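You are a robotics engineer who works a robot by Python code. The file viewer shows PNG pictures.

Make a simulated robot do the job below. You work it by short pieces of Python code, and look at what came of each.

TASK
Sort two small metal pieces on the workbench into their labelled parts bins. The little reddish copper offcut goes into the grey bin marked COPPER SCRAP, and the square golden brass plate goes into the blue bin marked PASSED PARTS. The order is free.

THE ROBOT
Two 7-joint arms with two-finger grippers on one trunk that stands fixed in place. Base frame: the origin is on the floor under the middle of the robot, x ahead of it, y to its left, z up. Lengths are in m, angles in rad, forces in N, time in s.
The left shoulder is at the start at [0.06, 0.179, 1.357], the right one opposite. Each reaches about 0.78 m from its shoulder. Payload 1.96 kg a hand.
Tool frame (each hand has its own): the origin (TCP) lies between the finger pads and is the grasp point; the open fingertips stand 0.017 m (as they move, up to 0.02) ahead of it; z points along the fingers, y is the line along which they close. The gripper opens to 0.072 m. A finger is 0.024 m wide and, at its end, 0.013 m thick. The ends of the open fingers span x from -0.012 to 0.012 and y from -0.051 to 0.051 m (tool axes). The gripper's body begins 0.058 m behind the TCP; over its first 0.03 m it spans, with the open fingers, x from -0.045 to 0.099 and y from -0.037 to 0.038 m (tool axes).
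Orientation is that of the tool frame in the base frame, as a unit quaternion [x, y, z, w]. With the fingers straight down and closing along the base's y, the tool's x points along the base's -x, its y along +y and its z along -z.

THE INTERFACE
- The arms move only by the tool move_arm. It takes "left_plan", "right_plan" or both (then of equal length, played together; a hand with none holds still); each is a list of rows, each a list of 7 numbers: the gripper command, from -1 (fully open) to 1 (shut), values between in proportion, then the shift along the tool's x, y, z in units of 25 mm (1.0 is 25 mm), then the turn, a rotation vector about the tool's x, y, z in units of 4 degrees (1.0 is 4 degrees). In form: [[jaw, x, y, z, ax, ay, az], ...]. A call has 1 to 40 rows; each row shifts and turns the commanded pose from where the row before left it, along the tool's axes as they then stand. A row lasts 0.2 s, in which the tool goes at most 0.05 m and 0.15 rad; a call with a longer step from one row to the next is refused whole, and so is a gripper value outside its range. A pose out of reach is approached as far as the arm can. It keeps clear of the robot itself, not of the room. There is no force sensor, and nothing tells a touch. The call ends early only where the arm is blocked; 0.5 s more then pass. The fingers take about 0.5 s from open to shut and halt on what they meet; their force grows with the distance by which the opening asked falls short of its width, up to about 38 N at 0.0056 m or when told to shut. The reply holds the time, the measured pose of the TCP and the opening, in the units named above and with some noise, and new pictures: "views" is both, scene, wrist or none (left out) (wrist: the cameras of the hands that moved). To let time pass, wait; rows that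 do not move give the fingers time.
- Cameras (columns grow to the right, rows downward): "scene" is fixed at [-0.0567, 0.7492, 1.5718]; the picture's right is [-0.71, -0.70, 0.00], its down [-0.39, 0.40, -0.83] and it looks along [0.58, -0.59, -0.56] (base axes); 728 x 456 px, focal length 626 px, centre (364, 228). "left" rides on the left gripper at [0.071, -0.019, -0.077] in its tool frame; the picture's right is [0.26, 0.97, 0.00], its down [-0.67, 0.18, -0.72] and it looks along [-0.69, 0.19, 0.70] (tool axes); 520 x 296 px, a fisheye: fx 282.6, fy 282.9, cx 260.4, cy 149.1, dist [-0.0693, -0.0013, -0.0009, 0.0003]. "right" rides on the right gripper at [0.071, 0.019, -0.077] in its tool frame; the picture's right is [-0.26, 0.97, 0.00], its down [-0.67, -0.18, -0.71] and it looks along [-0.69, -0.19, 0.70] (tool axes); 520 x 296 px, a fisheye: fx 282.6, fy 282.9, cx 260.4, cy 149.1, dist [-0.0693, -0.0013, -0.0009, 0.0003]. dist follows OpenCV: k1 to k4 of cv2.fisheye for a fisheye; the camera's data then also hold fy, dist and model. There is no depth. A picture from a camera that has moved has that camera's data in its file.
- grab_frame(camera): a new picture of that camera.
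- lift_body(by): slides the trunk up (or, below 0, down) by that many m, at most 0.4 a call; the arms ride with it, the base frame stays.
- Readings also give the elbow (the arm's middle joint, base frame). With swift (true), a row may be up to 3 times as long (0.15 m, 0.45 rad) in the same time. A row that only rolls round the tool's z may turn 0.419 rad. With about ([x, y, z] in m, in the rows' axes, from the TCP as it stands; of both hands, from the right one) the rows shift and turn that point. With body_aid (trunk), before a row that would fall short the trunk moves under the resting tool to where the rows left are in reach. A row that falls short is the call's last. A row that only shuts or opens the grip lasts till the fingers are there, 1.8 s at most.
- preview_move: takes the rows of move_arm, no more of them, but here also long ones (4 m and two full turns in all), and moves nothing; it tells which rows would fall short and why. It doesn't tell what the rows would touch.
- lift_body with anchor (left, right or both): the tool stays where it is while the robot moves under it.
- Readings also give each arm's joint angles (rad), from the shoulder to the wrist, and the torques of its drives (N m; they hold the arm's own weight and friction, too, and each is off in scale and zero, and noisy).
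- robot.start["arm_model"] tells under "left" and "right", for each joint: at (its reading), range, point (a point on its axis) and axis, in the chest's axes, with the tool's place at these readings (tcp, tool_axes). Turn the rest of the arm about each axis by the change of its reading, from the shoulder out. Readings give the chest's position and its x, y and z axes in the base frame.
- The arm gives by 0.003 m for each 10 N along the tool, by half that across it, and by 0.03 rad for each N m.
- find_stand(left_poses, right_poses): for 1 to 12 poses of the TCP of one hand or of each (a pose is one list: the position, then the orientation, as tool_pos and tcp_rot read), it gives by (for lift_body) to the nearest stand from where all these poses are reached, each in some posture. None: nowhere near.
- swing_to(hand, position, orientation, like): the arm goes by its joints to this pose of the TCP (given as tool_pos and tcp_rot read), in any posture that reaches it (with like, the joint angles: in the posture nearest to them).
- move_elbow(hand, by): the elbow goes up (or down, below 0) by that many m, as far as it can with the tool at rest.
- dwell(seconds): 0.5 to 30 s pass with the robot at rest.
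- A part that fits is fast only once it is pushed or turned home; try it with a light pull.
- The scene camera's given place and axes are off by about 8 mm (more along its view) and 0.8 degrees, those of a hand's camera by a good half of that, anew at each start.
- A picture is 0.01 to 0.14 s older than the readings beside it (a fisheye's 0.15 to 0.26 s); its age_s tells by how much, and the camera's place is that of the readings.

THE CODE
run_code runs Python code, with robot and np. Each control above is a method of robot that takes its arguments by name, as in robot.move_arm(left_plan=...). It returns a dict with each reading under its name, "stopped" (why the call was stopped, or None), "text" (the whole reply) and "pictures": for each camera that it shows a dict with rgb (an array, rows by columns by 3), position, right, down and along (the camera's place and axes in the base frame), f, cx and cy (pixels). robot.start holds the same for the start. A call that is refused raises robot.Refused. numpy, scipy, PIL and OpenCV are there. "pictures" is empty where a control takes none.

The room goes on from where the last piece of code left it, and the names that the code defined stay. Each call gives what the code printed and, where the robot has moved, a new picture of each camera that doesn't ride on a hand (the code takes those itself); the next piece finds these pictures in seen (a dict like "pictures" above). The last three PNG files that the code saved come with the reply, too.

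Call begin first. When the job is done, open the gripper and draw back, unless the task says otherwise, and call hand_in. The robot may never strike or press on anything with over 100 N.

Request:
begin()

```text
The code runs in /workdir/runs/start0.
clock: 0.0
left_tool_pos: [0.258, 0.3657, 1.2892]
left_tcp_rot: [0.0, 1.0, 0.0, 0.001]
left_finger_gap: 0.0721
left_joint angles: [0.757, -0.152, 0.0, 2.328, 0.0, 0.96, -0.757]
left_joint torques: [0.05, -6.23, 0.01, -4.5, -0.03, 0.04, -0.04]
left_elbow: [0.0553, 0.1705, 1.6308]
right_tool_pos: [0.2736, 0.0529, 1.2159]
right_tcp_rot: [0.0, 1.0, -0.001, 0.0]
right_finger_gap: 0.0717
right_joint angles: [-0.826, 0.175, -0.002, 2.246, 0.0, 0.721, 0.824]
right_joint torques: [0.73, -7.88, 0.96, -4.8, 0.04, -0.01, -0.05]
right_elbow: [0.1138, -0.1191, 1.6162]
trunk travel left (down, up): [-0.902, 0.088]
chest position: [-0.0004, 0.0004, 1.3566]
chest axes: [[1.0, 0.0, -0.0006], [0.0, 1.0, -0.001], [0.0006, 0.001, 1.0]]
at 0 s; pictures: scene
```

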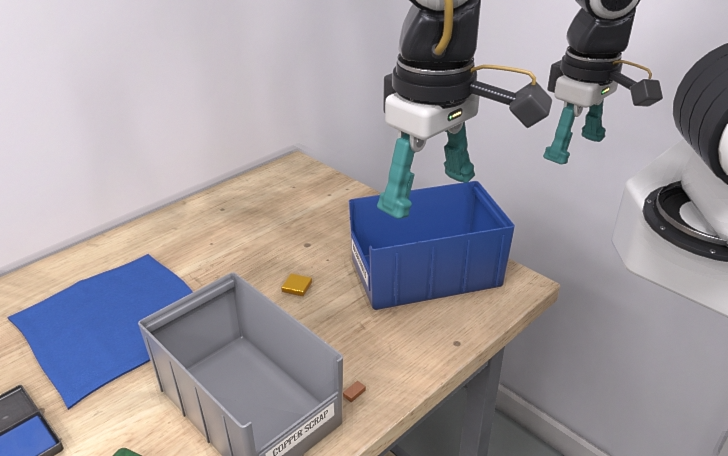

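```python
from PIL import Image
print({k:v for k,v in robot.start.items() if k not in('pictures',)})
for c in ['scene','left','right']:
    r=robot.grab_frame(camera=c)
    p=r['pictures'][c]
    print(c,{k:v for k,v in p.items() if k!='rgb'})
    im=Image.fromarray(p['rgb']); im.resize((im.width*2,im.height*2),Image.LANCZOS).save(c+'.png')
print(r.keys())
```

```text
{'stopped': None, 'text': 'clock: 0.0\nleft_tool_pos: [0.258, 0.3657, 1.2892]\nleft_tcp_rot: [0.0, 1.0, 0.0, 0.001]\nleft_finger_gap: 0.0721\nleft_joint angles: [0.757, -0.152, 0.0, 2.328, 0.0, 0.96, -0.757]\nleft_joint torques: [0.05, -6.23, 0.01, -4.5, -0.03, 0.04, -0.04]\nleft_elbow: [0.0553, 0.1705, 1.6308]\nright_tool_pos: [0.2736, 0.0529, 1.2159]\nright_tcp_rot: [0.0, 1.0, -0.001, 0.0]\nright_finger_gap: 0.0717\nright_joint angles: [-0.826, 0.175, -0.002, 2.246, 0.0, 0.721, 0.824]\nright_joint torques: [0.73, -7.88, 0.96, -4.8, 0.04, -0.01, -0.05]\nright_elbow: [0.1138, -0.1191, 1.6162]\ntrunk travel left (down, up): [-0.902, 0.088]\nchest position: [-0.0004, 0.0004, 1.3566]\nchest axes: [[1.0, 0.0, -0.0006], [0.0, 1.0, -0.001], [0.0006, 0.001, 1.0]]', 'clock': 0.0, 'left_tool_pos': [0.258, 0.3657, 1.2892], 'left_tcp_rot': [0.0, 1.0, 0.0, 0.001], 'left_finger_gap': 0.0721, 'left_joint angles': [0.757, -0.152, 0.0, 2.328, 0.0, 0.96, -0.757], 'left_joint torques': [0.05, -6.23, 0.01, -4.5, -0.03, 0.04, -0.04], 'left_elbow': [0.0553, 0.1705, 1.6308], 'right_tool_pos': [0.2736, 0.0529, 1.2159], 'right_tcp_rot': [0.0, 1.0, -0.001, 0.0], 'right_finger_gap': 0.0717, 'right_joint angles': [-0.826, 0.175, -0.002, 2.246, 0.0, 0.721, 0.824], 'right_joint torques': [0.73, -7.88, 0.96, -4.8, 0.04, -0.01, -0.05], 'right_elbow': [0.1138, -0.1191, 1.6162], 'trunk travel left (down, up)': [-0.902, 0.088], 'chest position':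 [-0.0004, 0.0004, 1.3566], 'chest axes': [[1.0, 0.0, -0.0006], [0.0, 1.0, -0.001], [0.0006, 0.001, 1.0]], 'arm_model': {'left': {'at': [0.75695, -0.15132, -0.00035, 2.32914, -0.00017, 0.96011, -0.75747], 'range': [[-2.25147, 2.25147], [-0.31416, 2.70526], [-2.56563, 2.56563], [0.03491, 2.56563], [-2.86234, 2.86234], [-2.00713, 0.95993], [-3.00197, 3.00197]], 'point': [[0.0593, 0.1773, -0.0994], [0.0592, 0.1773, 0.0006], [0.0503, 0.1688, 0.0806], [0.0543, 0.1725, 0.2726], [0.1284, 0.2426, 0.244], [0.2556, 0.3629, 0.1227], [0.2558, 0.3631, 0.0527]], 'axis': [[-0.0006, -0.001, 1.0], [-0.6867, 0.7269, 0.0003], [0.1101, 0.1044, -0.9884], [-0.6869, 0.7267, 0.0002], [-0.5972, -0.5647, 0.5696], [-0.6869, 0.7268, 0.0004], [-0.0032, -0.0035, 1.0]], 'slides': [False, False, False, False, False, False, False], 'tcp': [0.2562, 0.3635, -0.0653], 'tool_axes': [[-1.0, 0.0002, -0.0032], [0.0002, 1.0, 0.0035], [0.0032, 0.0035, -1.0]]}, 'right': {'at': [-0.82537, 0.17418, -0.0014, 2.24711, 0.00017, 0.72012, 0.8238], 'range': [[-2.25147, 2.25147], [-0.31416, 2.70526], [-2.56563, 2.56563], [0.03491, 2.56563], [-2.86234, 2.86234], [-2.00713, 0.95993], [-3.00197, 3.00197]], 'point': [[0.0593, -0.1798, -0.0997], [0.0592, -0.1798, 0.0003], [0.0687, -0.1696, 0.08], [0.1139, -0.1207, 0.2602], [0.1765, -0.0531, 0.2078], [0.272, 0.05, 0.0479], [0.272, 0.0501, -0.0221]], 'axis': [[0.0006, 0.001, -1.0], [-0.7348, 0.6783, 0.0002], [0.117, 0.1264, 0.9851], [-0.7339, 0.6793, 0.0], [0.4486, 0.4846, -0.7509], [-0.7338, 0.6794, 0.0001], [0.0007, 0.001, -1.0]], 'slides': [False, False, False, False, False, False, False], 'tcp': [0.2721, 0.0502, -0.1401], 'tool_axes': [[-1.0, -0.0001, -0.0007], [-0.0001, 1.0, 0.001], [0.0007, 0.001, -1.0]]}}}
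scene {'position': array([-0.0567,  0.7492,  1.5718]), 'right': array([-0.7147, -0.6994,  0.    ]), 'down': array([-0.3903,  0.3988, -0.8299]), 'along': array([ 0.5804, -0.5931, -0.558 ]), 'f': 626.4, 'cx': 364.0, 'cy': 228.0, 'age_s': 0.028}
left {'position': array([0.1864, 0.3468, 1.3674]), 'right': array([-0.261 ,  0.9653,  0.0019]), 'down': array([0.6728, 0.1805, 0.7175]), 'along': array([ 0.6923,  0.1885, -0.6966]), 'f': 282.6, 'cx': 260.4, 'cy': 149.1, 'fy': 282.9, 'dist': array([-0.0693, -0.0013, -0.0009,  0.0003]), 'model': 'fisheye', 'age_s': 0.167}
right {'position': array([0.2003, 0.0733, 1.2904]), 'right': array([ 2.614e-01,  9.652e-01, -9.000e-04]), 'down': array([ 0.6755, -0.1822,  0.7146]), 'along': array([ 0.6895, -0.1874, -0.6995]), 'f': 282.6, 'cx': 260.4, 'cy': 149.1, 'fy': 282.9, 'dist': array([-0.0693, -0.0013, -0.0009,  0.0003]), 'model': 'fisheye', 'age_s': 0.191}
dict_keys(['stopped', 'text', 'taken', 'pictures'])
at 0 s; pictures: scene.png, left.png, right.png
```

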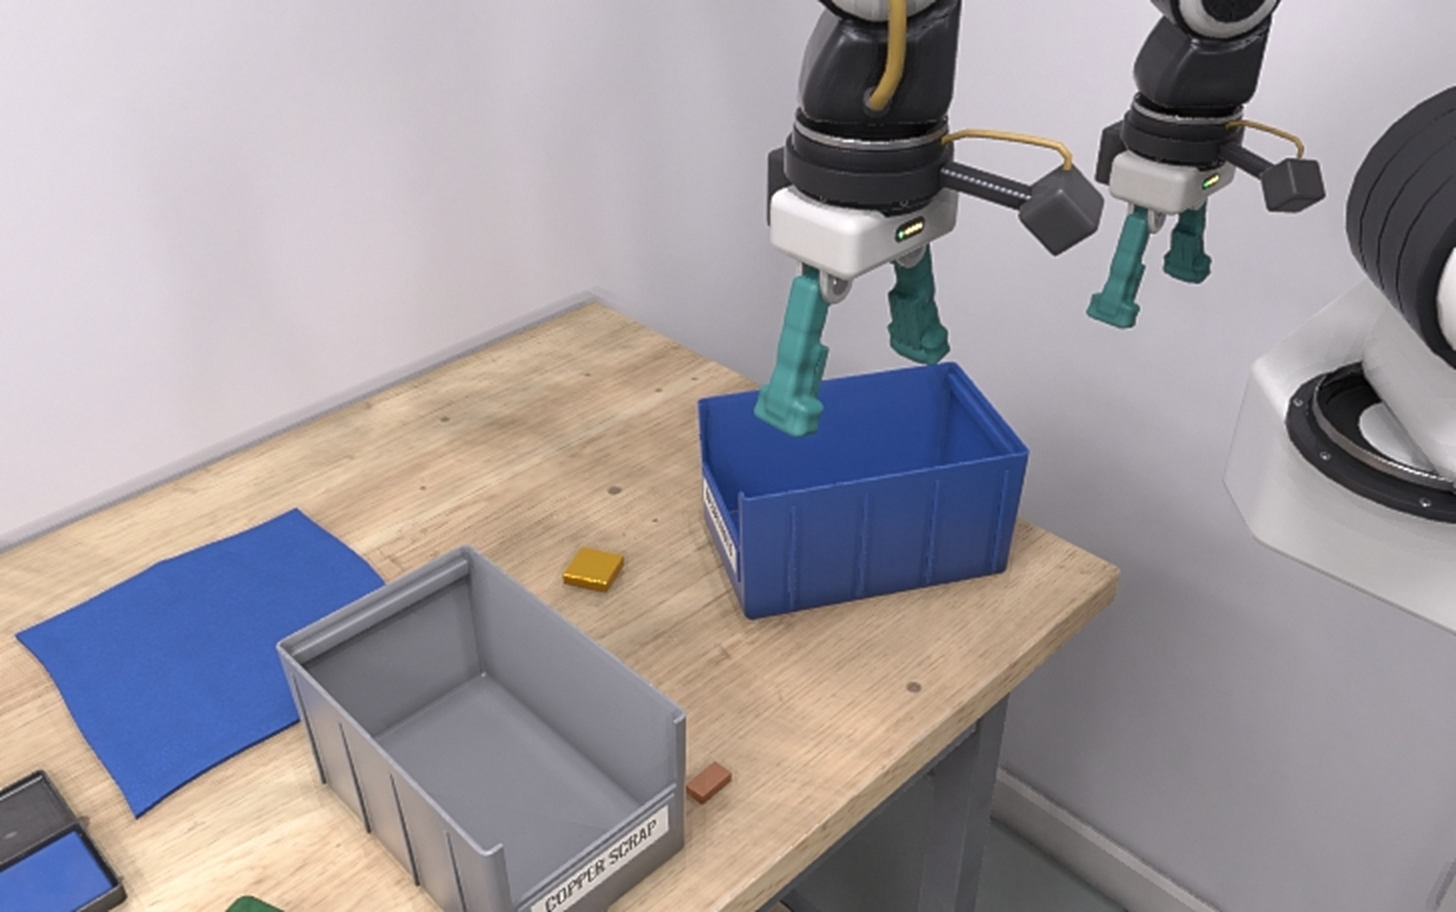

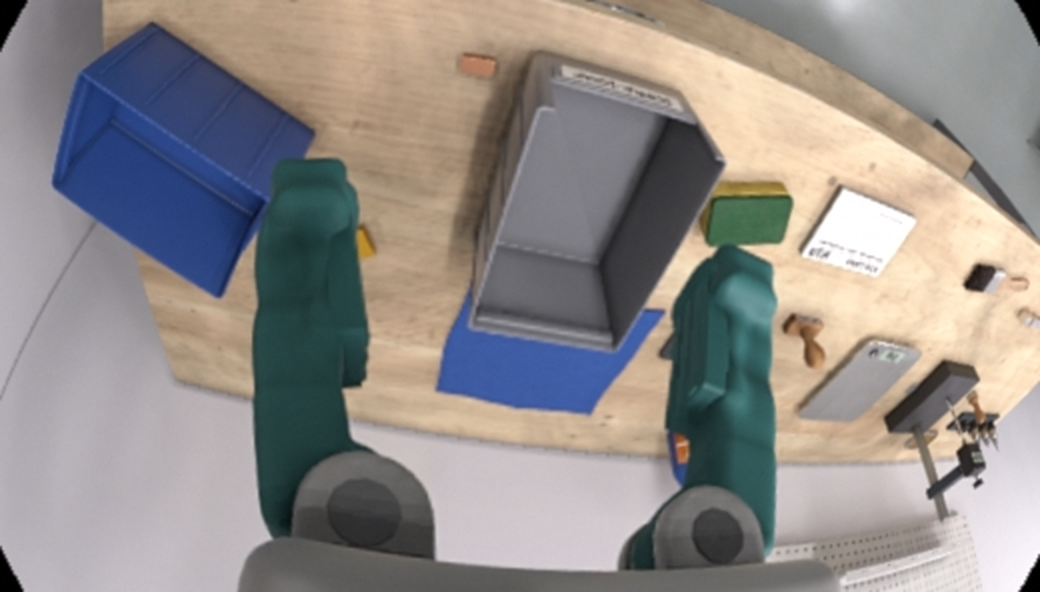

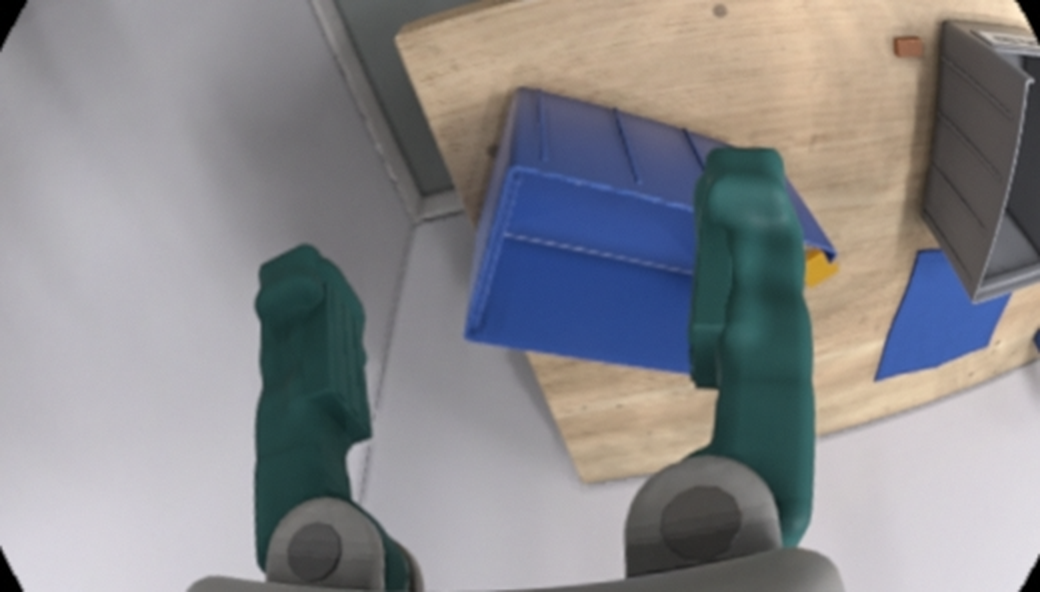

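```python
import cv2
from scipy.spatial.transform import Rotation as Rot
def ray(p,u,v):
    if 'dist' in p:
        K=np.array([[p['f'],0,p['cx']],[0,p['fy'],p['cy']],[0,0,1.]])
        x,y=cv2.fisheye.undistortPoints(np.array([[[u,v]]],float),K,np.array(p['dist'],float))[0,0]
    else:
        x=(u-p['cx'])/p['f'];y=(v-p['cy'])/p['f']
    d=x*np.array(p['right'])+y*np.array(p['down'])+np.array(p['along'])
    return np.array(p['position']),d/np.linalg.norm(d)
def proj(p,P):
    d=np.array(P)-p['position']; c=np.array([d@p['right'],d@p['down'],d@p['along']])
    if 'dist' in p:
        r=np.hypot(c[0],c[1]); th=np.arctan2(r,c[2]); k=p['dist']
        td=th*(1+k[0]*th**2+k[1]*th**4+k[2]*th**6+k[3]*th**8)
        return np.array([p['cx']+p['f']*td*c[0]/r,p['cy']+p['fy']*td*c[1]/r])
    return np.array([p['cx']+p['f']*c[0]/c[2],p['cy']+p['f']*c[1]/c[2]])
def tri(*obs):
    A=np.zeros((3,3));b=np.zeros(3);rs=[]
    for p,u,v in obs:
        o,d=ray(p,u,v);M=np.eye(3)-np.outer(d,d);A+=M;b+=M@o;rs.append((o,M))
    X=np.linalg.solve(A,b)
    return X,[round(float(np.linalg.norm(M@(X-o))),4) for o,M in rs]
def onz(p,u,v,z):
    o,d=ray(p,u,v);return o+d*(z-o[2])/d[2]
P0={c:robot.grab_frame(camera=c)['pictures'][c] for c in['scene','left','right']}
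S,L,R=P0['scene'],P0['left'],P0['right']
np.set_printoptions(precision=4,suppress=True)
print('cu',tri((S,354.5,390),(L,239,32.5),(R,454,23.5)))
print('cu',tri((L,239,32.5),(R,454,23.5)))
print('table corner',tri((S,559,284.5),(R,198,18)))
print('table far corner',tri((S,297,151),(R,292,241),(L,87,189)))
print('blue top back near',tri((S,513,226),(R,257,84),(L,40,36)))
print('blue top back far',tri((S,477,182),(R,233,168),(L,26,92)))
print('blue top front far',tri((S,349.5,200),(L,110,148)))
print('blue top front near',tri((S,370,247),(R,417,128)))
print('grey back right',tri((S,233,273),(L,235,164),(R,487,151)))
print('grey back left',tri((S,139,322),(L,307,175)))
print('grey front right',tri((S,341,356),(L,272,54),(R,515,40)))
print('grey front left',tri((S,249,424),(L,361,80)))
print('cloth',tri((S,148.5,254),(L,218.5,195),(R,437.5,190)))
```

```text
cu (array([0.3616, 0.3522, 0.9253]), [0.0088, 0.0089, 0.0036])
cu (array([0.3714, 0.3601, 0.9114]), [0.0011, 0.0011])
table corner (array([ 0.2834, -0.0421,  0.9249]), [0.01, 0.01])
table far corner (array([ 0.9142, -0.0243,  0.9467]), [0.0062, 0.0049, 0.0102])
blue top back near (array([0.3475, 0.0292, 1.0417]), [0.0129, 0.0034, 0.0108])
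blue top back far (array([ 0.4596, -0.0323,  1.0495]), [0.0127, 0.0031, 0.0132])
blue top front far (array([0.5253, 0.1877, 1.0827]), [0.0033, 0.0033])
blue top front near (array([0.4546, 0.2159, 1.0444]), [0.0024, 0.0024])
grey back right (array([0.5487, 0.3942, 1.0452]), [0.0058, 0.0072, 0.0039])
grey back left (array([0.5442, 0.532 , 1.0478]), [0.0021, 0.0021])
grey front right (array([0.3334, 0.3978, 1.0407]), [0.0063, 0.0078, 0.0029])
grey front left (array([0.3303, 0.5303, 1.0452]), [0.0061, 0.0061])
cloth (array([0.8129, 0.3928, 0.9383]), [0.0041, 0.0077, 0.0053])
at 0 s; pictures: none, as the robot has not moved
```

```python
state={'last':robot.start}
JAW={'left':-1.0,'right':-1.0}
def cur(h='left'):
    r=state['last'];return np.array(r[h+'_tool_pos']),Rot.from_quat(r[h+'_tcp_rot'])
def rows_to(p0,R0,p1,R1,jaw,step=0.02,astep=0.1):
    rv=(R0.inv()*R1).as_rotvec();dp=np.array(p1)-p0
    n=int(max(1,np.ceil(np.linalg.norm(dp)/step),np.ceil(np.linalg.norm(rv)/astep)))
    rows=[];Rc=R0
    for i in range(n):
        d=Rc.inv().apply(dp/n)/0.025
        rows.append([float(jaw)]+[float(x) for x in d]+[float(x) for x in np.degrees(rv/n)/4])
        Rc=Rc*Rot.from_rotvec(rv/n)
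    return rows
def show(r,h='left'):
    print('t',r.get('clock'),'stop',r['stopped'],'pos',r[h+'_tool_pos'],'q',r[h+'_tcp_rot'],'gap',r[h+'_finger_gap'],'\n  j',r[h+'_joint angles'],'tq',r[h+'_joint torques'],'elb',r[h+'_elbow'],'chest',r['chest position'])
def go(p1,R1=None,h='left',step=0.02,astep=0.1,jaw=None,pre=False):
    p0,R0=cur(h)
    if R1 is None:R1=R0
    if jaw is not None and not pre:JAW[h]=jaw
    rows=rows_to(p0,R0,p1,R1,JAW[h],step,astep)
    if pre:
        r=robot.preview_move(**{h+'_plan':rows});print(r['text']);return r
    r=robot.move_arm(**{h+'_plan':rows});state['last']=r;show(r,h)
    return r
DOWN=Rot.from_quat([0,1,0,0])
def ori(yaw=0,tx=0,ty=0):
    # yaw about base z, then tilts about base x / base y (degrees)
    return Rot.from_euler('y',ty,degrees=True)*Rot.from_euler('x',tx,degrees=True)*Rot.from_euler('z',yaw,degrees=True)*DOWN
PICS={}
def snap(name,c='left',scale=2,save=True):
    p=robot.grab_frame(camera=c)['pictures'][c];PICS[name]=p
    if save:
        im=Image.fromarray(p['rgb']);im.resize((im.width*scale,im.height*scale),Image.LANCZOS).save(name+'.png')
    return p
def crop(p,u,v,w,name,scale=8,h=None):
    h=h or w
    u0=int(round(u-w/2));v0=int(round(v-h/2))
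    im=Image.fromarray(p['rgb']).crop((u0,v0,u0+w,v0+h)).resize((w*scale,h*scale),Image.BICUBIC);im.save(name+'.png');print(name,'origin',u0,v0,'scale',scale)
go([0.30,0.33,1.15],ori(0),pre=True)
r=go([0.30,0.33,1.15],ori(0))
print(r['text'])
robot.dwell(seconds=0.5)
snap('a1')
```

```text
every row is in reach
t 2.7 stop None pos [0.3, 0.3297, 1.1514] q [0.0, 1.0, -0.001, 0.001] gap 0.0721 
  j [0.621, 0.295, 0.065, 2.384, -0.042, 0.459, -0.522] tq [0.39, -9.37, 0.12, -2.73, 0.03, 0.15, -0.04] elb [0.1524, 0.2429, 1.6033] chest [0.0007, 0.0011, 1.356]
clock: 2.7
left_tool_pos: [0.3, 0.3297, 1.1514]
left_tcp_rot: [0.0, 1.0, -0.001, 0.001]
left_finger_gap: 0.0721
left_joint angles: [0.621, 0.295, 0.065, 2.384, -0.042, 0.459, -0.522]
left_joint torques: [0.39, -9.37, 0.12, -2.73, 0.03, 0.15, -0.04]
left_elbow: [0.1524, 0.2429, 1.6033]
right_tool_pos: [0.2744, 0.0533, 1.2141]
right_tcp_rot: [0.0, 1.0, -0.001, -0.001]
right_finger_gap: 0.0717
right_joint angles: [-0.826, 0.176, -0.002, 2.244, 0.0, 0.723, 0.824]
right_joint torques: [0.77, -7.41, 0.98, -4.76, 0.06, 0.01, -0.06]
right_elbow: [0.1131, -0.1214, 1.6143]
left joints allow a turn about the tool's z of: [3.316, -4.363]
trunk travel left (down, up): [-0.902, 0.088]
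chest position: [0.0007, 0.0011, 1.356]
chest axes: [[1.0, 0.0, -0.0011], [0.0, 1.0, -0.0011], [0.0011, 0.0011, 1.0]]
at 3 s; pictures: scene, a1.png
```

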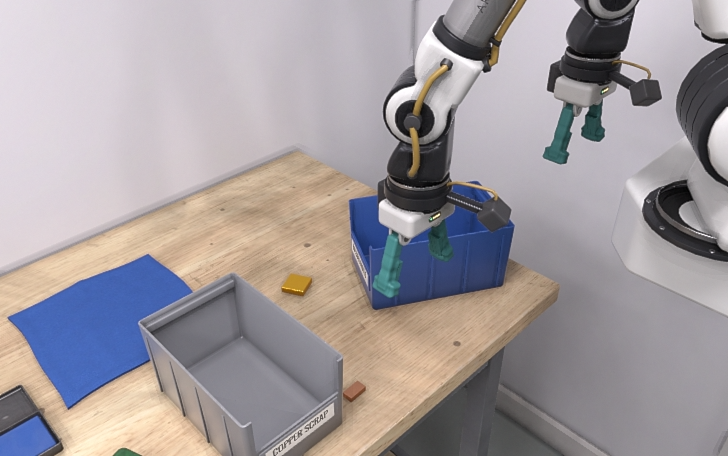

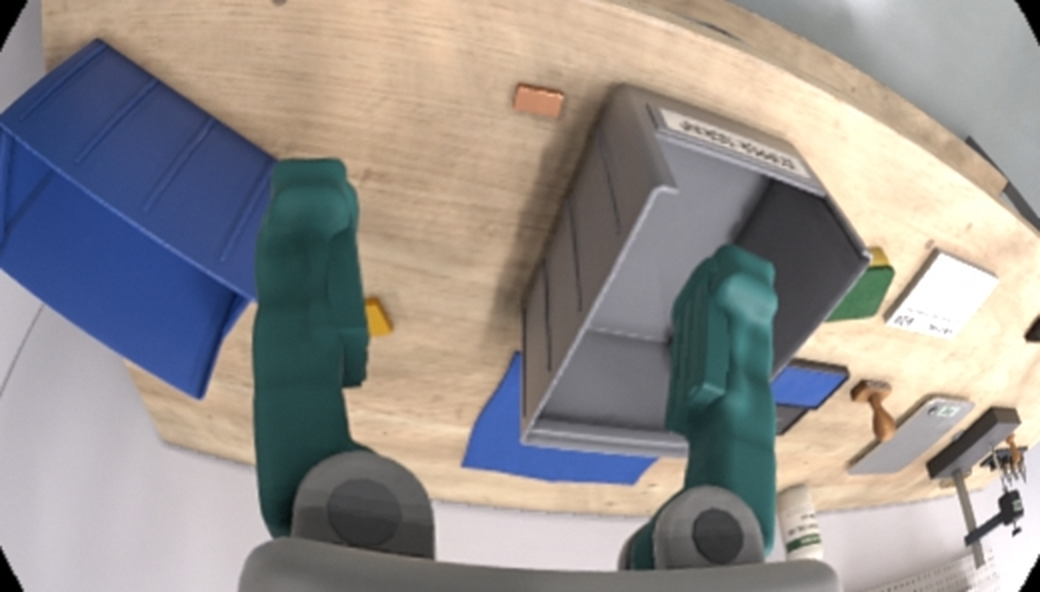

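```python
go([0.45,0.29,1.12],ori(0))
robot.dwell(seconds=0.5);snap('a2')
go([0.36,0.27,1.12],ori(0))
robot.dwell(seconds=0.5);snap('a3')
go([0.30,0.30,1.10],ori(0))
robot.dwell(seconds=0.5);snap('a4')
```

```text
t 5.4 stop None pos [0.4486, 0.289, 1.1201] q [0.0, 1.0, -0.001, 0.001] gap 0.0721 
  j [0.33, 0.672, 0.065, 1.866, -0.073, 0.606, -0.22] tq [0.73, -14.26, 0.4, -3.22, 0.06, -0.06, -0.06] elb [0.2445, 0.2428, 1.5463] chest [0.0018, 0.0013, 1.3557]
t 7.2 stop None pos [0.3607, 0.2698, 1.1199] q [0.0, 1.0, 0.003, 0.001] gap 0.0721 
  j [0.339, 0.476, 0.052, 2.25, -0.08, 0.414, -0.218] tq [-0.06, -10.37, 0.22, -2.88, -0.01, 0.12, 0.0] elb [0.2079, 0.2306, 1.5827] chest [0.0008, 0.0018, 1.3558]
t 9.0 stop None pos [0.3, 0.2999, 1.1005] q [0.001, 1.0, 0.0, -0.003] gap 0.0721 
  j [0.517, 0.466, 0.052, 2.407, -0.094, 0.276, -0.38] tq [-0.25, -10.02, -0.04, -2.14, -0.09, 0.19, 0.02] elb [0.192, 0.2511, 1.585] chest [0.0007, 0.0016, 1.356]
at 9 s; pictures: scene, a2.png, a3.png, a4.png
```

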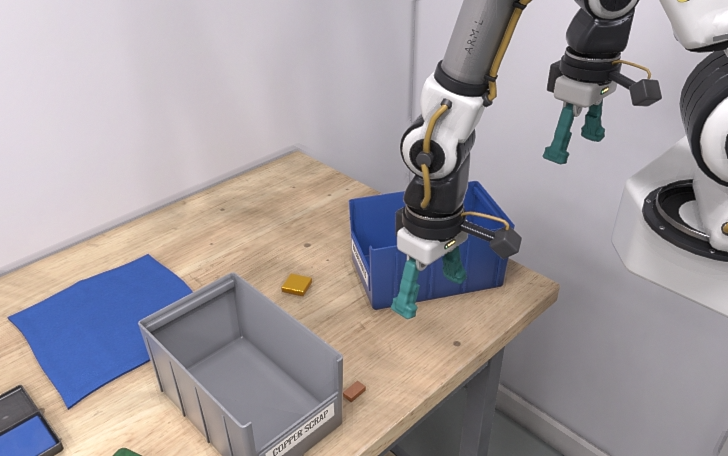

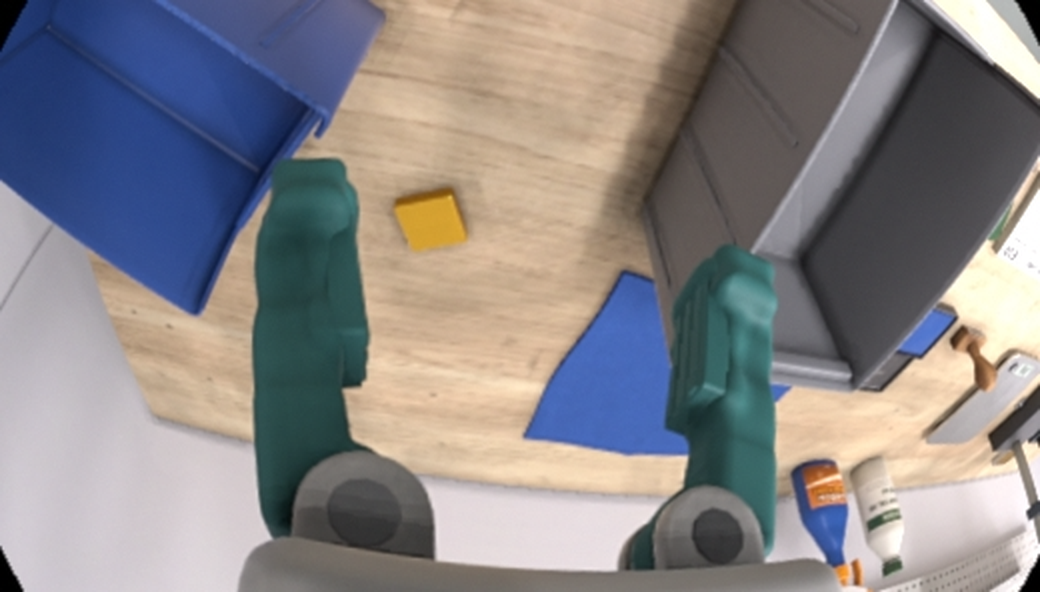

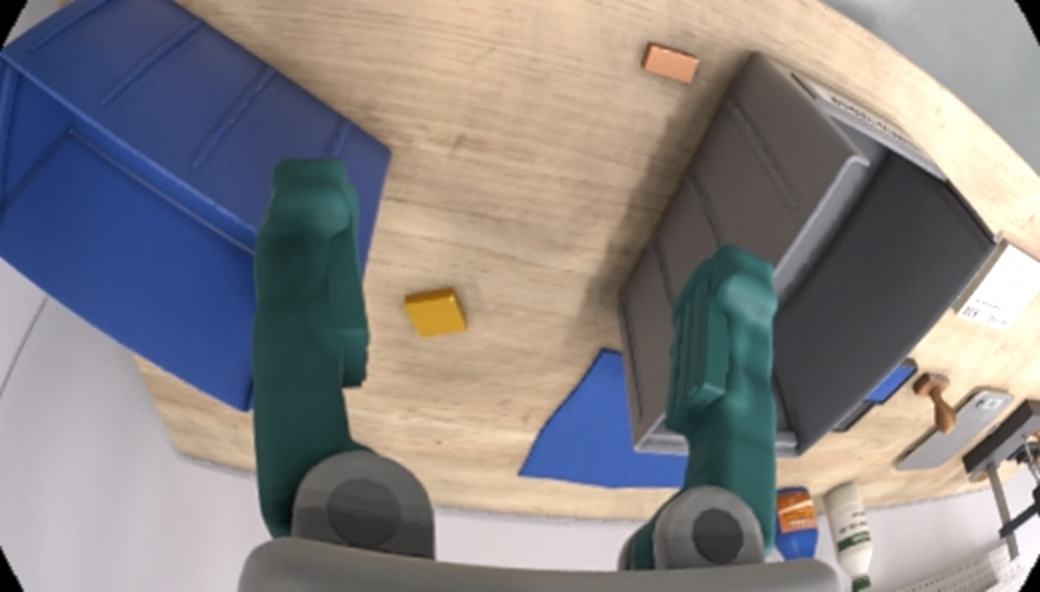

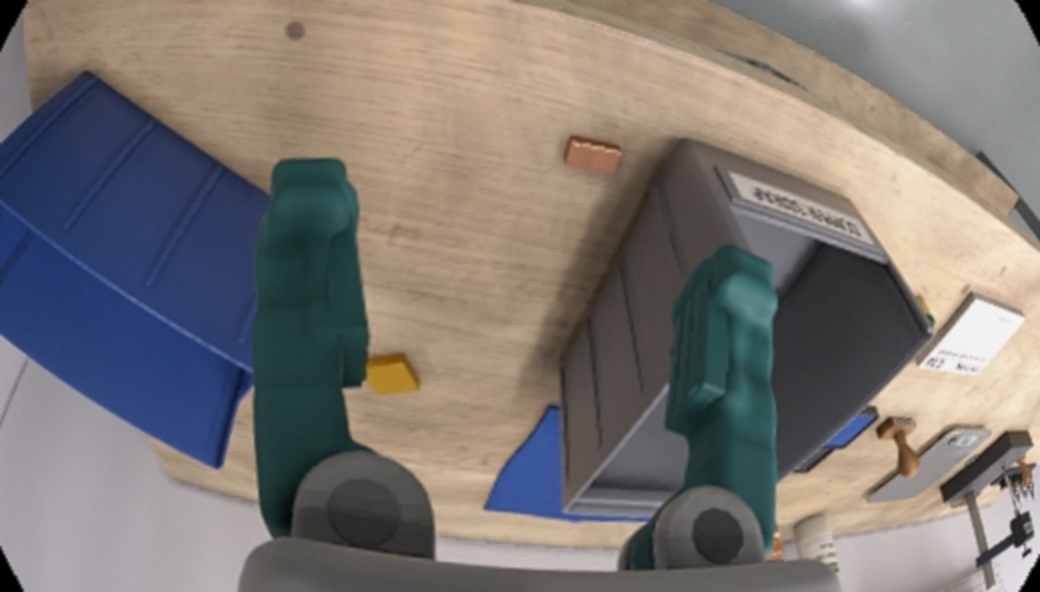

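```python
A1,A2,A3,A4=[PICS[k] for k in['a1','a2','a3','a4']]
def h2(p,u,v):return (p,(u+0.5)/2-0.5,(v+0.5)/2-0.5)
print('cu',tri(h2(A1,539,101),h2(A3,671,64),h2(A4,593,156),h2(L,478,66)))
print('brass far-right top',tri(h2(A2,467,238),h2(A3,466,329),h2(A4,419,388),h2(A1,393,332)))
print('brass far-left top',tri(h2(A2,412,251),h2(A3,421,336),h2(A4,378,394)))
print('cloth',tri(h2(A1,462,466),h2(A2,524,436),h2(A3,519,474),h2(A4,485,509),h2(L,437,390)))
print('cloth2',tri(h2(A1,517,352),h2(A2,623,270),h2(A3,603,349),h2(A4,550,406)))
print('knot',tri(h2(A1,279,0),h2(A4,295,31)))
print('grey front bottom',tri(h2(A1,622,84),h2(A3,754,52),h2(A4,685,139)))
print('grey front top',tri(h2(A1,661,185),h2(A3,857,156),h2(L,541,107)))
print('grey back top',tri(h2(A1,523,443),h2(A3,636,452),h2(A4,566,513),h2(L,470,328)))
print('grey back top left',tri(h2(A2,856,390),h2(A3,800,455),h2(L,614,350)))
print('grey front top left',tri(h2(A1,868,260),h2(A3,996,243),h2(A4,932,331),h2(L,723,160)))
print('blue bottom front near',tri(h2(A2,386,15),h2(A3,391,151),h2(L,315,131)))
print('blue bottom back near',tri(h2(A1,101,40),h2(A4,88,71),h2(L,153,23)))
print('blue top front far',tri(h2(A1,201,398),h2(A2,198,314),h2(A3,248,411),h2(A4,219,467),h2(L,220,296)))
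print('blue top back near',tri(h2(A1,0,120),h2(A3,2,52),h2(L,80,72)))
def projN(p,P):
    d=P-p['position']; c=np.stack([d@p['right'],d@p['down'],d@p['along']],-1)
    if 'dist' in p:
        r=np.hypot(c[...,0],c[...,1])+1e-12; th=np.arctan2(r,c[...,2]); k=p['dist']
        td=th*(1+k[0]*th**2+k[1]*th**4+k[2]*th**6+k[3]*th**8)
        return np.stack([p['cx']+p['f']*td*c[...,0]/r,p['cy']+p['fy']*td*c[...,1]/r],-1)
    return np.stack([p['cx']+p['f']*c[...,0]/c[...,2],p['cy']+p['f']*c[...,1]/c[...,2]],-1)
def ortho(p,cx,cy,z,half=0.04,n=400):
    s=np.linspace(half,-half,n)
    X,Y=np.meshgrid(cx+s,cy+s,indexing='ij')
    uv=projN(p,np.stack([X,Y,np.full_like(X,z)],-1)).astype(np.float32)
    return cv2.remap(p['rgb'],uv[...,0],uv[...,1],cv2.INTER_CUBIC)
crop(S,354,391,40,'c1',16);crop(S,297,285,50,'c2',14)
```

```text
cu (array([0.3741, 0.3605, 0.9105]), [0.0014, 0.0007, 0.0007, 0.0009])
brass far-right top (array([0.6203, 0.2975, 0.907 ]), [0.0003, 0.0009, 0.0009, 0.0016])
brass far-left top (array([0.6386, 0.2631, 0.9087]), [0.0006, 0.001, 0.0004])
cloth (array([0.8618, 0.4044, 0.904 ]), [0.0014, 0.0012, 0.0005, 0.001, 0.0006])
cloth2 (array([0.6242, 0.4134, 0.9011]), [0.0012, 0.0005, 0.0003, 0.0011])
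knot (array([0.3349, 0.188 , 0.9097]), [0.0004, 0.0004])
grey front bottom (array([0.3505, 0.4094, 0.9021]), [0.0009, 0.0008, 0.0012])
grey front top (array([0.344 , 0.4043, 1.0292]), [0.0012, 0.0009, 0.0008])
grey back top (array([0.5736, 0.4044, 1.0274]), [0.0016, 0.0013, 0.0003, 0.001])
grey back top left (array([0.5711, 0.5451, 1.0264]), [0.0013, 0.0012, 0.0004])
grey front top left (array([0.3476, 0.546 , 1.0253]), [0.0016, 0.001, 0.0012, 0.0019])
blue bottom front near (array([0.4772, 0.2193, 0.9015]), [0.0016, 0.001, 0.0026])
blue bottom back near (array([0.3723, 0.0201, 0.8962]), [0.0016, 0.0015, 0.0018])
blue top front far (array([0.5988, 0.1569, 1.0275]), [0.0012, 0.0021, 0.0008, 0.001, 0.0031])
blue top back near (array([0.3702, 0.0119, 1.015 ]), [0.0025, 0.0008, 0.0019])
c1 origin 334 371 scale 16
c2 origin 272 260 scale 14
at 9 s; pictures: c1.png, c2.png
```

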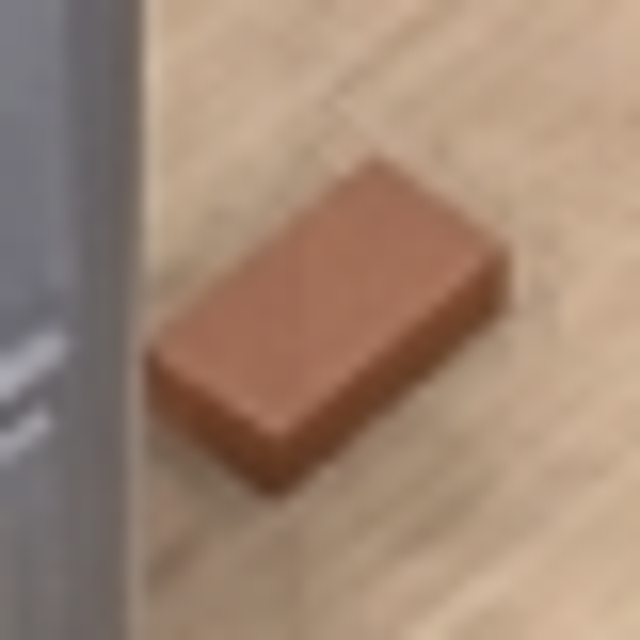

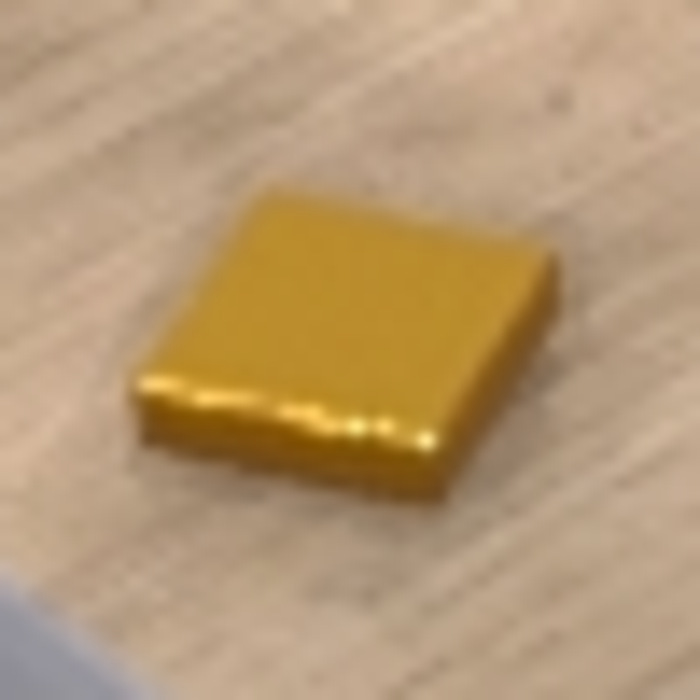

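```python
print('wall base',onz(S,500,411,0),onz(S,560,452,0),onz(R,210,110,0),onz(R,170,30,0))
print('wall base',onz(S,500,385,0.1),onz(S,600,452,0.1))
print('table',onz(A4,260,0,0.9),onz(A4,480,105,0.9),onz(R,198,18,0.9))
o=[ortho(p,0.61,0.272,0.909) for p in (A2,A3)]+[ortho(p,0.374,0.36,0.909) for p in (A3,A4)]
Image.fromarray(np.vstack([np.hstack(o[:2]),np.hstack(o[2:])])).save('o.png')
q=lambda R_:[float(x) for x in R_.as_quat()]
print(robot.find_stand(left_poses=[[0.61,0.272,0.92]+q(ori(28)),[0.61,0.272,1.10]+q(ori(28)),[0.49,0.09,1.10]+q(ori(0)),[0.49,0.09,0.94]+q(ori(-28))])['text'])
```

```text
wall base [ 0.5544 -0.4848  0.    ] [ 0.3427 -0.4816  0.    ] [ 1.0817 -0.4709  0.    ] [ 0.5385 -0.4854  0.    ]
wall base [ 0.5724 -0.4901  0.1   ] [ 0.2387 -0.4802  0.1   ]
table [0.3009 0.2989 0.9   ] [0.3153 0.6672 0.9   ] [ 0.2997 -0.0477  0.9   ]
by: None
at 9 s; pictures: scene, o.png
```

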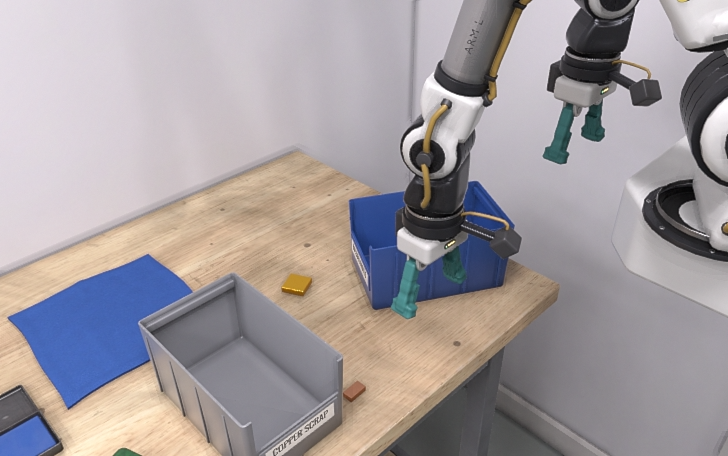

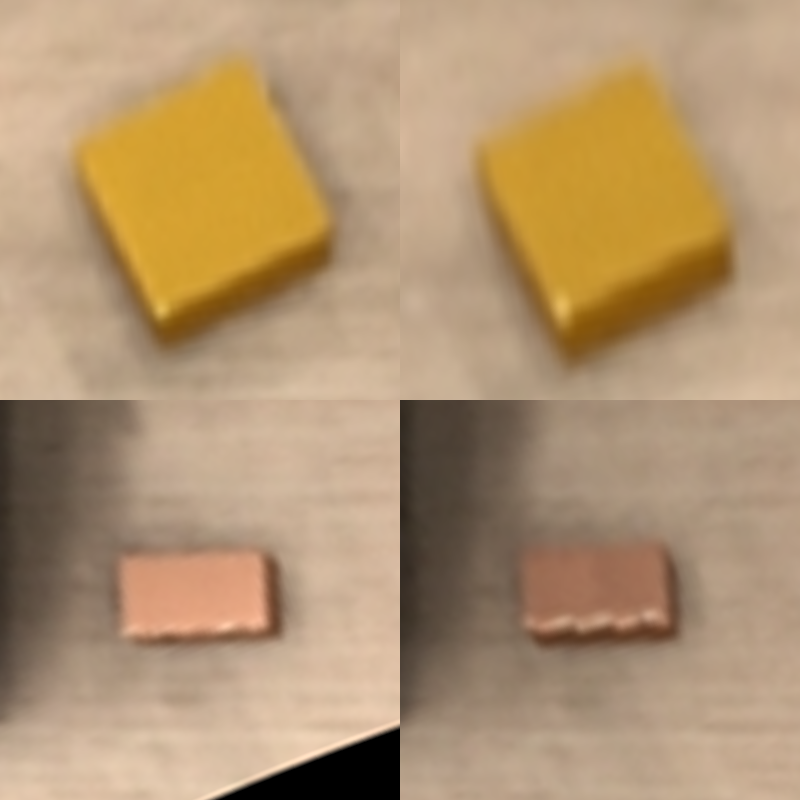

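```python
def lean(yaw,t,az):
    # fingers lean by t degrees toward the horizontal direction az
    a=np.radians(az);ax=np.array([np.sin(a),-np.cos(a),0])
    return Rot.from_rotvec(ax*np.radians(t))*ori(yaw)
print(lean(0,20,0).apply([0,0,1]))
for nm,P,R_ in [('br',[0.612,0.271,0.92],ori(27)),('br hi',[0.612,0.271,1.0],ori(27)),('br hi2',[0.58,0.271,1.1],ori(27)),('br lean10',[0.612,0.271,0.92],lean(27,10,27)),('br lean20',[0.612,0.271,0.92],lean(27,20,27)),('blue hi',[0.49,0.09,1.10],ori(0)),('blue lo',[0.49,0.09,0.94],ori(-28)),('blue lo62',[0.49,0.09,0.94],ori(62)),('blue lo-118',[0.49,0.09,0.94],ori(-118)),('cu',[0.375,0.361,0.92],ori(90)),('grey',[0.46,0.475,0.94],ori(0))]:
    print(nm,robot.find_stand(left_poses=[P+q(R_)])['text'])
for h in ['left']:
    pts=np.array(robot.start['arm_model'][h]['point']);print(np.linalg.norm(pts[3]-pts[1]),np.linalg.norm(pts[5]-pts[3]),np.linalg.norm(pts[5]-robot.start['arm_model'][h]['tcp']))
```

```text
[ 0.342   0.     -0.9397]
br by: None
br hi by: None
br hi2 by: 0.0
br lean10 by: -0.2
br lean20 by: -0.2
blue hi by: 0.0
blue lo by: -0.1
blue lo62 by: -0.1
blue lo-118 by: -0.1
cu by: 0.0
grey by: -0.2
0.27208647522433016 0.3150299350855407 0.18800191488386495
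at 9 s; pictures: scene
```

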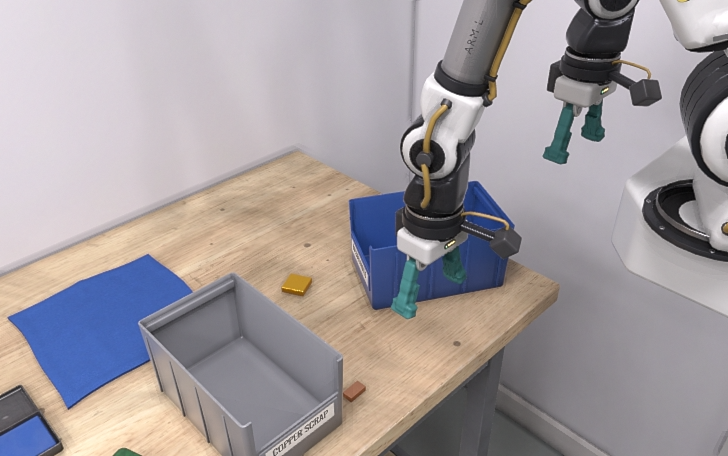

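```python
go([0.24,-0.17,1.22],ori(0),h='right',pre=True)
go([0.24,-0.17,1.22],ori(0),h='right')
go([0.33,0.30,1.10],ori(45),pre=True)
go([0.33,0.30,1.10],ori(45));robot.dwell(seconds=0.5);snap('b1')
go([0.375,0.29,1.09],ori(90),pre=True)
go([0.375,0.29,1.09],ori(90));robot.dwell(seconds=0.5);snap('b2')
```

```text
right hand would fall short: row 6, 7, 8, 9, 10, 11, 12 (row 6: joint 4 at its end (1 is at the shoulder); short by 0.005 m and 0.0 rad; the last pose is in reach with the trunk moved by -0.1 m; with body_aid the robot looks for a place from which the rows are in reach)
t 11.8 stop None pos [0.259, -0.0579, 1.2194] q [0.0, 1.0, -0.001, -0.001] gap 0.0717 
  j [-0.667, -0.103, -0.119, 2.562, -0.021, 0.682, 0.564] tq [0.98, -4.75, 0.9, -4.51, 0.01, 0.0, -0.11] elb [0.0691, -0.1768, 1.6267] chest [0.0008, 0.0009, 1.356]
every row is in reach
t 13.8 stop None pos [0.3302, 0.3012, 1.1003] q [-0.384, 0.923, 0.0, 0.001] gap 0.0721 
  j [0.307, 0.515, -0.119, 2.309, 0.185, 0.321, 0.199] tq [-0.11, -11.16, -0.4, -1.97, 0.01, -0.06, -0.01] elb [0.2119, 0.2319, 1.5776] chest [0.0011, 0.0008, 1.356]
every row is in reach
t 16.5 stop None pos [0.3737, 0.2894, 1.0899] q [-0.705, 0.71, -0.001, -0.002] gap 0.0721 
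  j [0.065, 0.641, -0.291, 2.145, 0.449, 0.415, 0.848] tq [0.49, -12.36, -0.62, -2.41, -0.04, -0.08, -0.09] elb [0.2452, 0.2018, 1.5514] chest [0.0016, 0.0004, 1.3566]
at 17 s; pictures: scene, b1.png, b2.png
```

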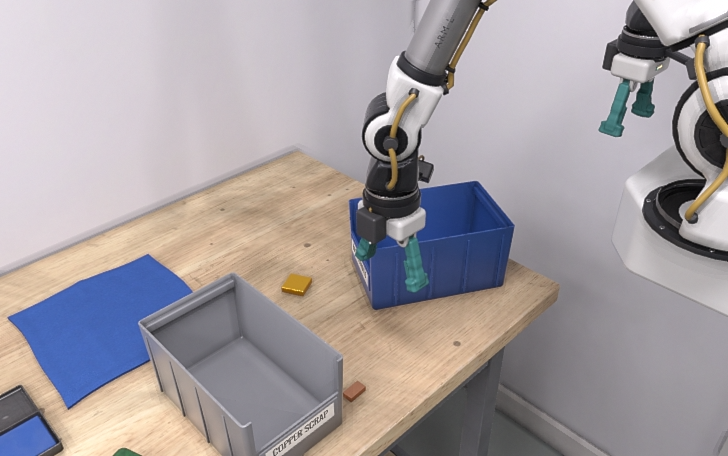

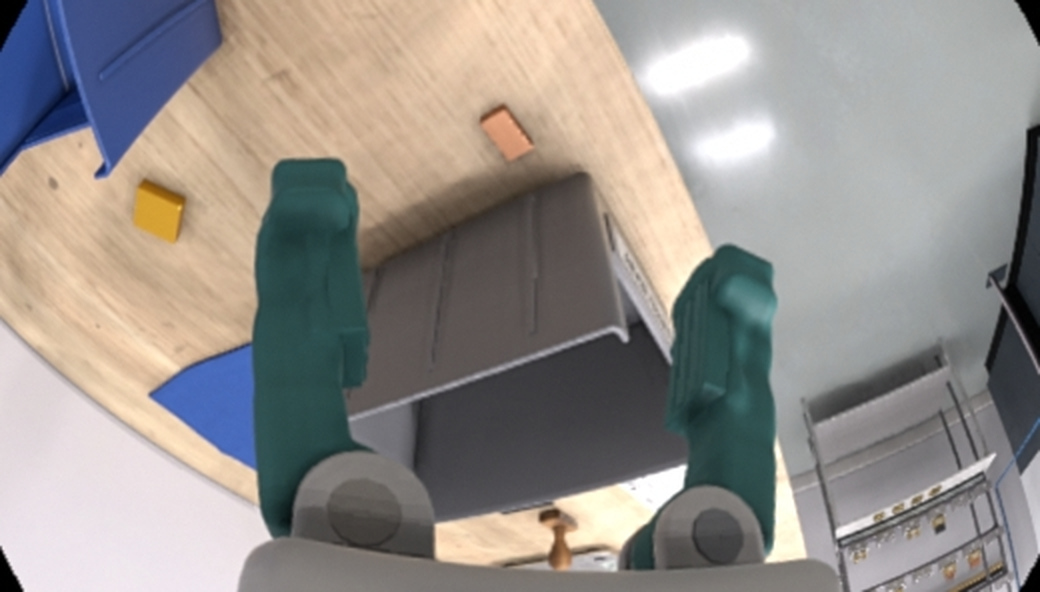

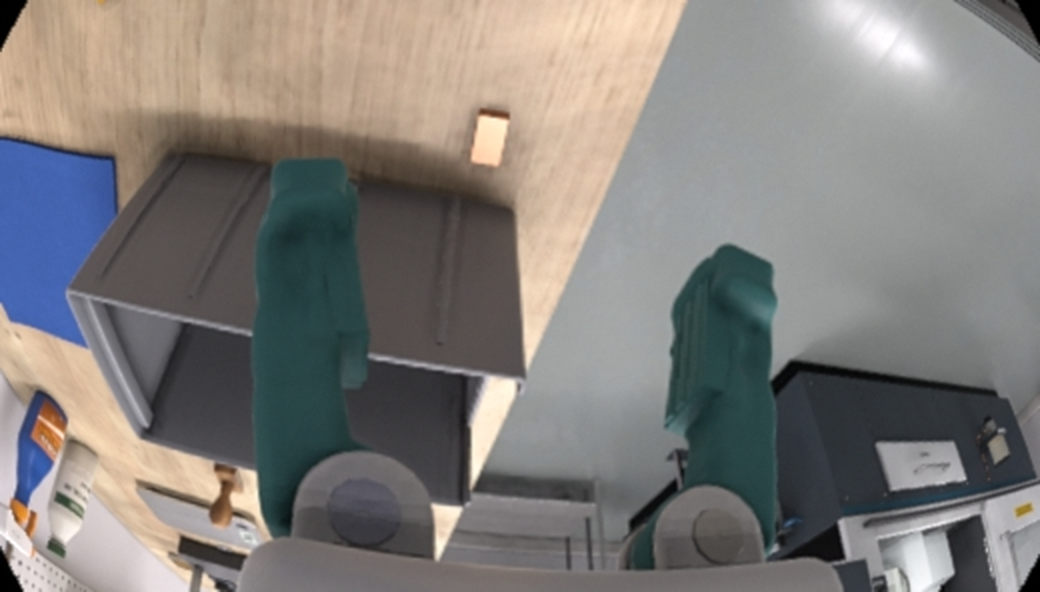

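```python
B1,B2=PICS['b1'],PICS['b2']
o=[ortho(p,0.374,0.36,0.907,half=0.03,n=300) for p in (A1,A3,A4,B1,B2,L)]
Image.fromarray(np.vstack([np.hstack(o[:3]),np.hstack(o[3:])])).save('o.png')
o=[ortho(p,0.612,0.271,0.909,half=0.04,n=400) for p in (A2,A3,B1)]
Image.fromarray(np.hstack(o)).save('o2.png')
```

```text
at 17 s; pictures: o.png, o2.png
```

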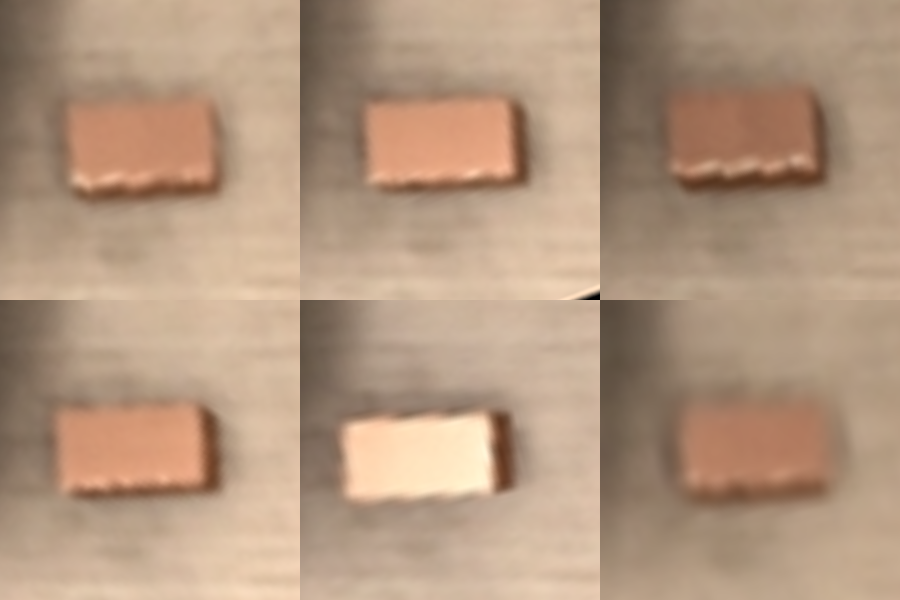

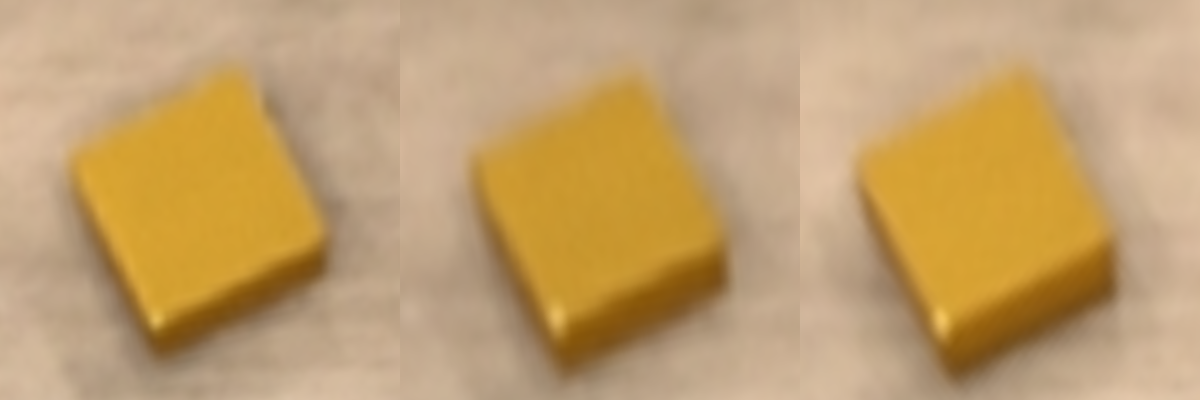

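```python
from scipy.optimize import least_squares
def oo(p,cx,cy,z,half,n,col,row):
    s=lambda i:half-2*half*i/(n-1)
    uv=proj(p,[cx+s(row),cy+s(col),z]);return (p,uv[0],uv[1])
OBS={}
OBS['cu']=[oo(p,0.374,0.36,0.907,0.03,300,c,r_) for p,c,r_ in[(A1,141,143),(A3,140,141),(A4,142,132),(B1,132,148),(B2,119,156),(L,152,144)]]+[(S,334+328/16-.5,371+297/16-.5)]
OBS['br']=[oo(p,0.612,0.271,0.909,0.04,400,c,r_) for p,c,r_ in[(A2,198,198),(A3,198,198),(B1,184,198)]]+[(S,272+346/14-.5,260+317/14-.5)]
OBS['cloth']=[h2(A1,462,466),h2(A2,524,436),h2(A3,519,474),h2(A4,485,509),h2(L,437,390),h2(B1,149,396),h2(S,297,508)]
OBS['cloth2']=[h2(A1,517,352),h2(A2,623,270),h2(A3,603,349),h2(A4,550,406),h2(B2,115,157)]
OBS['knot']=[h2(A1,279,0),h2(A4,295,31),h2(S,914,687)]
OBS['knot2']=[h2(B1,53,184),h2(S,614,490)]
OBS['gbt']=[h2(A1,523,443),h2(A3,636,452),h2(A4,566,513),h2(L,470,328),h2(B2,68,292),h2(S,467,545)]
OBS['gbtl']=[h2(A2,856,390),h2(A3,800,455),h2(L,614,350),h2(B2,141,438),h2(S,277,644)]
OBS['gft']=[h2(A1,661,185),h2(A3,857,156),h2(L,541,107),h2(B1,618,329),h2(B2,524,380),h2(S,684,713)]
OBS['gftl']=[h2(A1,868,260),h2(A3,996,243),h2(A4,932,331),h2(L,723,160),h2(B2,467,504),h2(S,492,855)]
OBS['btff']=[h2(A1,201,398),h2(A2,198,314),h2(A3,248,411),h2(A4,219,467),h2(L,220,296),h2(S,699,400)]
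OBS['btbn']=[h2(A1,0,120),h2(A3,2,52),h2(L,80,72),h2(S,1028,452)]
OBS['btbf']=[h2(L,53,184),h2(S,954,364)]
OBS['btfn']=[h2(A2,328,115),h2(B1,108,172),h2(S,742,498)]
def corr(p,x):
    M=np.stack([p['right'],p['down'],p['along']],1)
    M2=M@Rot.from_rotvec(x[3:6]).as_matrix()
    d=dict(p);d['position']=p['position']+M@x[:3];d['right'],d['down'],d['along']=M2.T;return d
def C(p):return corr(p,XL if 'dist' in p else XS)
def bundle(W={'cu':3,'br':3}):
    global XL,XS,PT
    keys=list(OBS);x0=np.concatenate([np.zeros(12)]+[tri(*OBS[k])[0] for k in keys])
    def res(x):
        r=[x[:3]/0.003,x[3:6]/0.005,x[6:9]/0.007,x[9:12]/0.01]
        for i,k in enumerate(keys):
            for p,u,v in OBS[k]:
                r.append((proj(corr(p,x[:6] if 'dist' in p else x[6:12]),x[12+3*i:15+3*i])-[u,v])*(1.5 if k in W else 1.0))
        return np.concatenate(r)
    s=least_squares(res,x0,loss='soft_l1',x_scale=0.003)
    XL,XS=s.x[:6],s.x[6:12];PT={k:s.x[12+3*i:15+3*i] for i,k in enumerate(keys)}
    cov=np.linalg.inv(s.jac.T@s.jac);sd=np.sqrt(np.diag(cov))
    print('XL',XL,'XS',XS)
    for i,k in enumerate(keys):print(k,PT[k],'sd',sd[12+3*i:15+3*i],[round(float(np.linalg.norm(proj(C(p),PT[k])-[u,v])),1) for p,u,v in OBS[k]])
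bundle()
s1=snap('s1','scene',save=False);crop(s1,395,225,150,'g',6)
```

```text
XL [-0.0005 -0.0039 -0.0025 -0.008   0.0031  0.0029] XS [-0.003   0.0009 -0.0041 -0.0064 -0.0232 -0.0026]
cu [0.3726 0.361  0.9104] sd [0.0007 0.0007 0.0049] [0.8, 0.2, 0.8, 1.1, 0.7, 0.2, 0.5]
br [0.6073 0.2715 0.912 ] sd [0.0024 0.001  0.0054] [0.4, 0.3, 0.6, 0.3]
cloth [0.8607 0.4049 0.9075] sd [0.005  0.0022 0.0059] [0.7, 0.4, 0.4, 0.3, 0.2, 0.1, 0.4]
cloth2 [0.6194 0.4126 0.9055] sd [0.004  0.0026 0.0062] [0.9, 0.6, 0.0, 0.4, 0.3]
knot [0.3355 0.1852 0.9004] sd [0.0022 0.0024 0.0069] [0.4, 0.4, 0.3]
knot2 [0.686  0.1824 0.9028] sd [0.0056 0.0027 0.0066] [0.0, 0.0]
gbt [0.5719 0.4044 1.0283] sd [0.0018 0.0014 0.0048] [1.1, 1.0, 0.3, 0.3, 0.3, 1.0]
gbtl [0.5718 0.5486 1.0271] sd [0.0017 0.0019 0.0048] [0.2, 0.9, 1.0, 0.7, 0.4]
gft [0.3432 0.406  1.0256] sd [0.0008 0.0011 0.0047] [1.0, 1.3, 1.1, 0.8, 0.5, 1.6]
gftl [0.3441 0.5461 1.0261] sd [0.0012 0.0015 0.0047] [1.9, 1.2, 1.0, 0.2, 0.5, 2.0]
btff [0.5963 0.1566 1.0278] sd [0.0041 0.002  0.0053] [0.7, 1.2, 0.3, 0.3, 1.0, 0.5]
btbn [0.3646 0.0189 1.019 ] sd [0.0035 0.0075 0.0076] [1.2, 0.4, 0.8, 0.1]
btbf [ 0.501  -0.0671  1.0081] sd [0.0178 0.025  0.0197] [0.2, 0.2]
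btfn [0.4748 0.2255 1.024 ] sd [0.0016 0.0009 0.0049] [0.5, 0.6, 0.8]
g origin 320 150 scale 6
at 17 s; pictures: g.png
```

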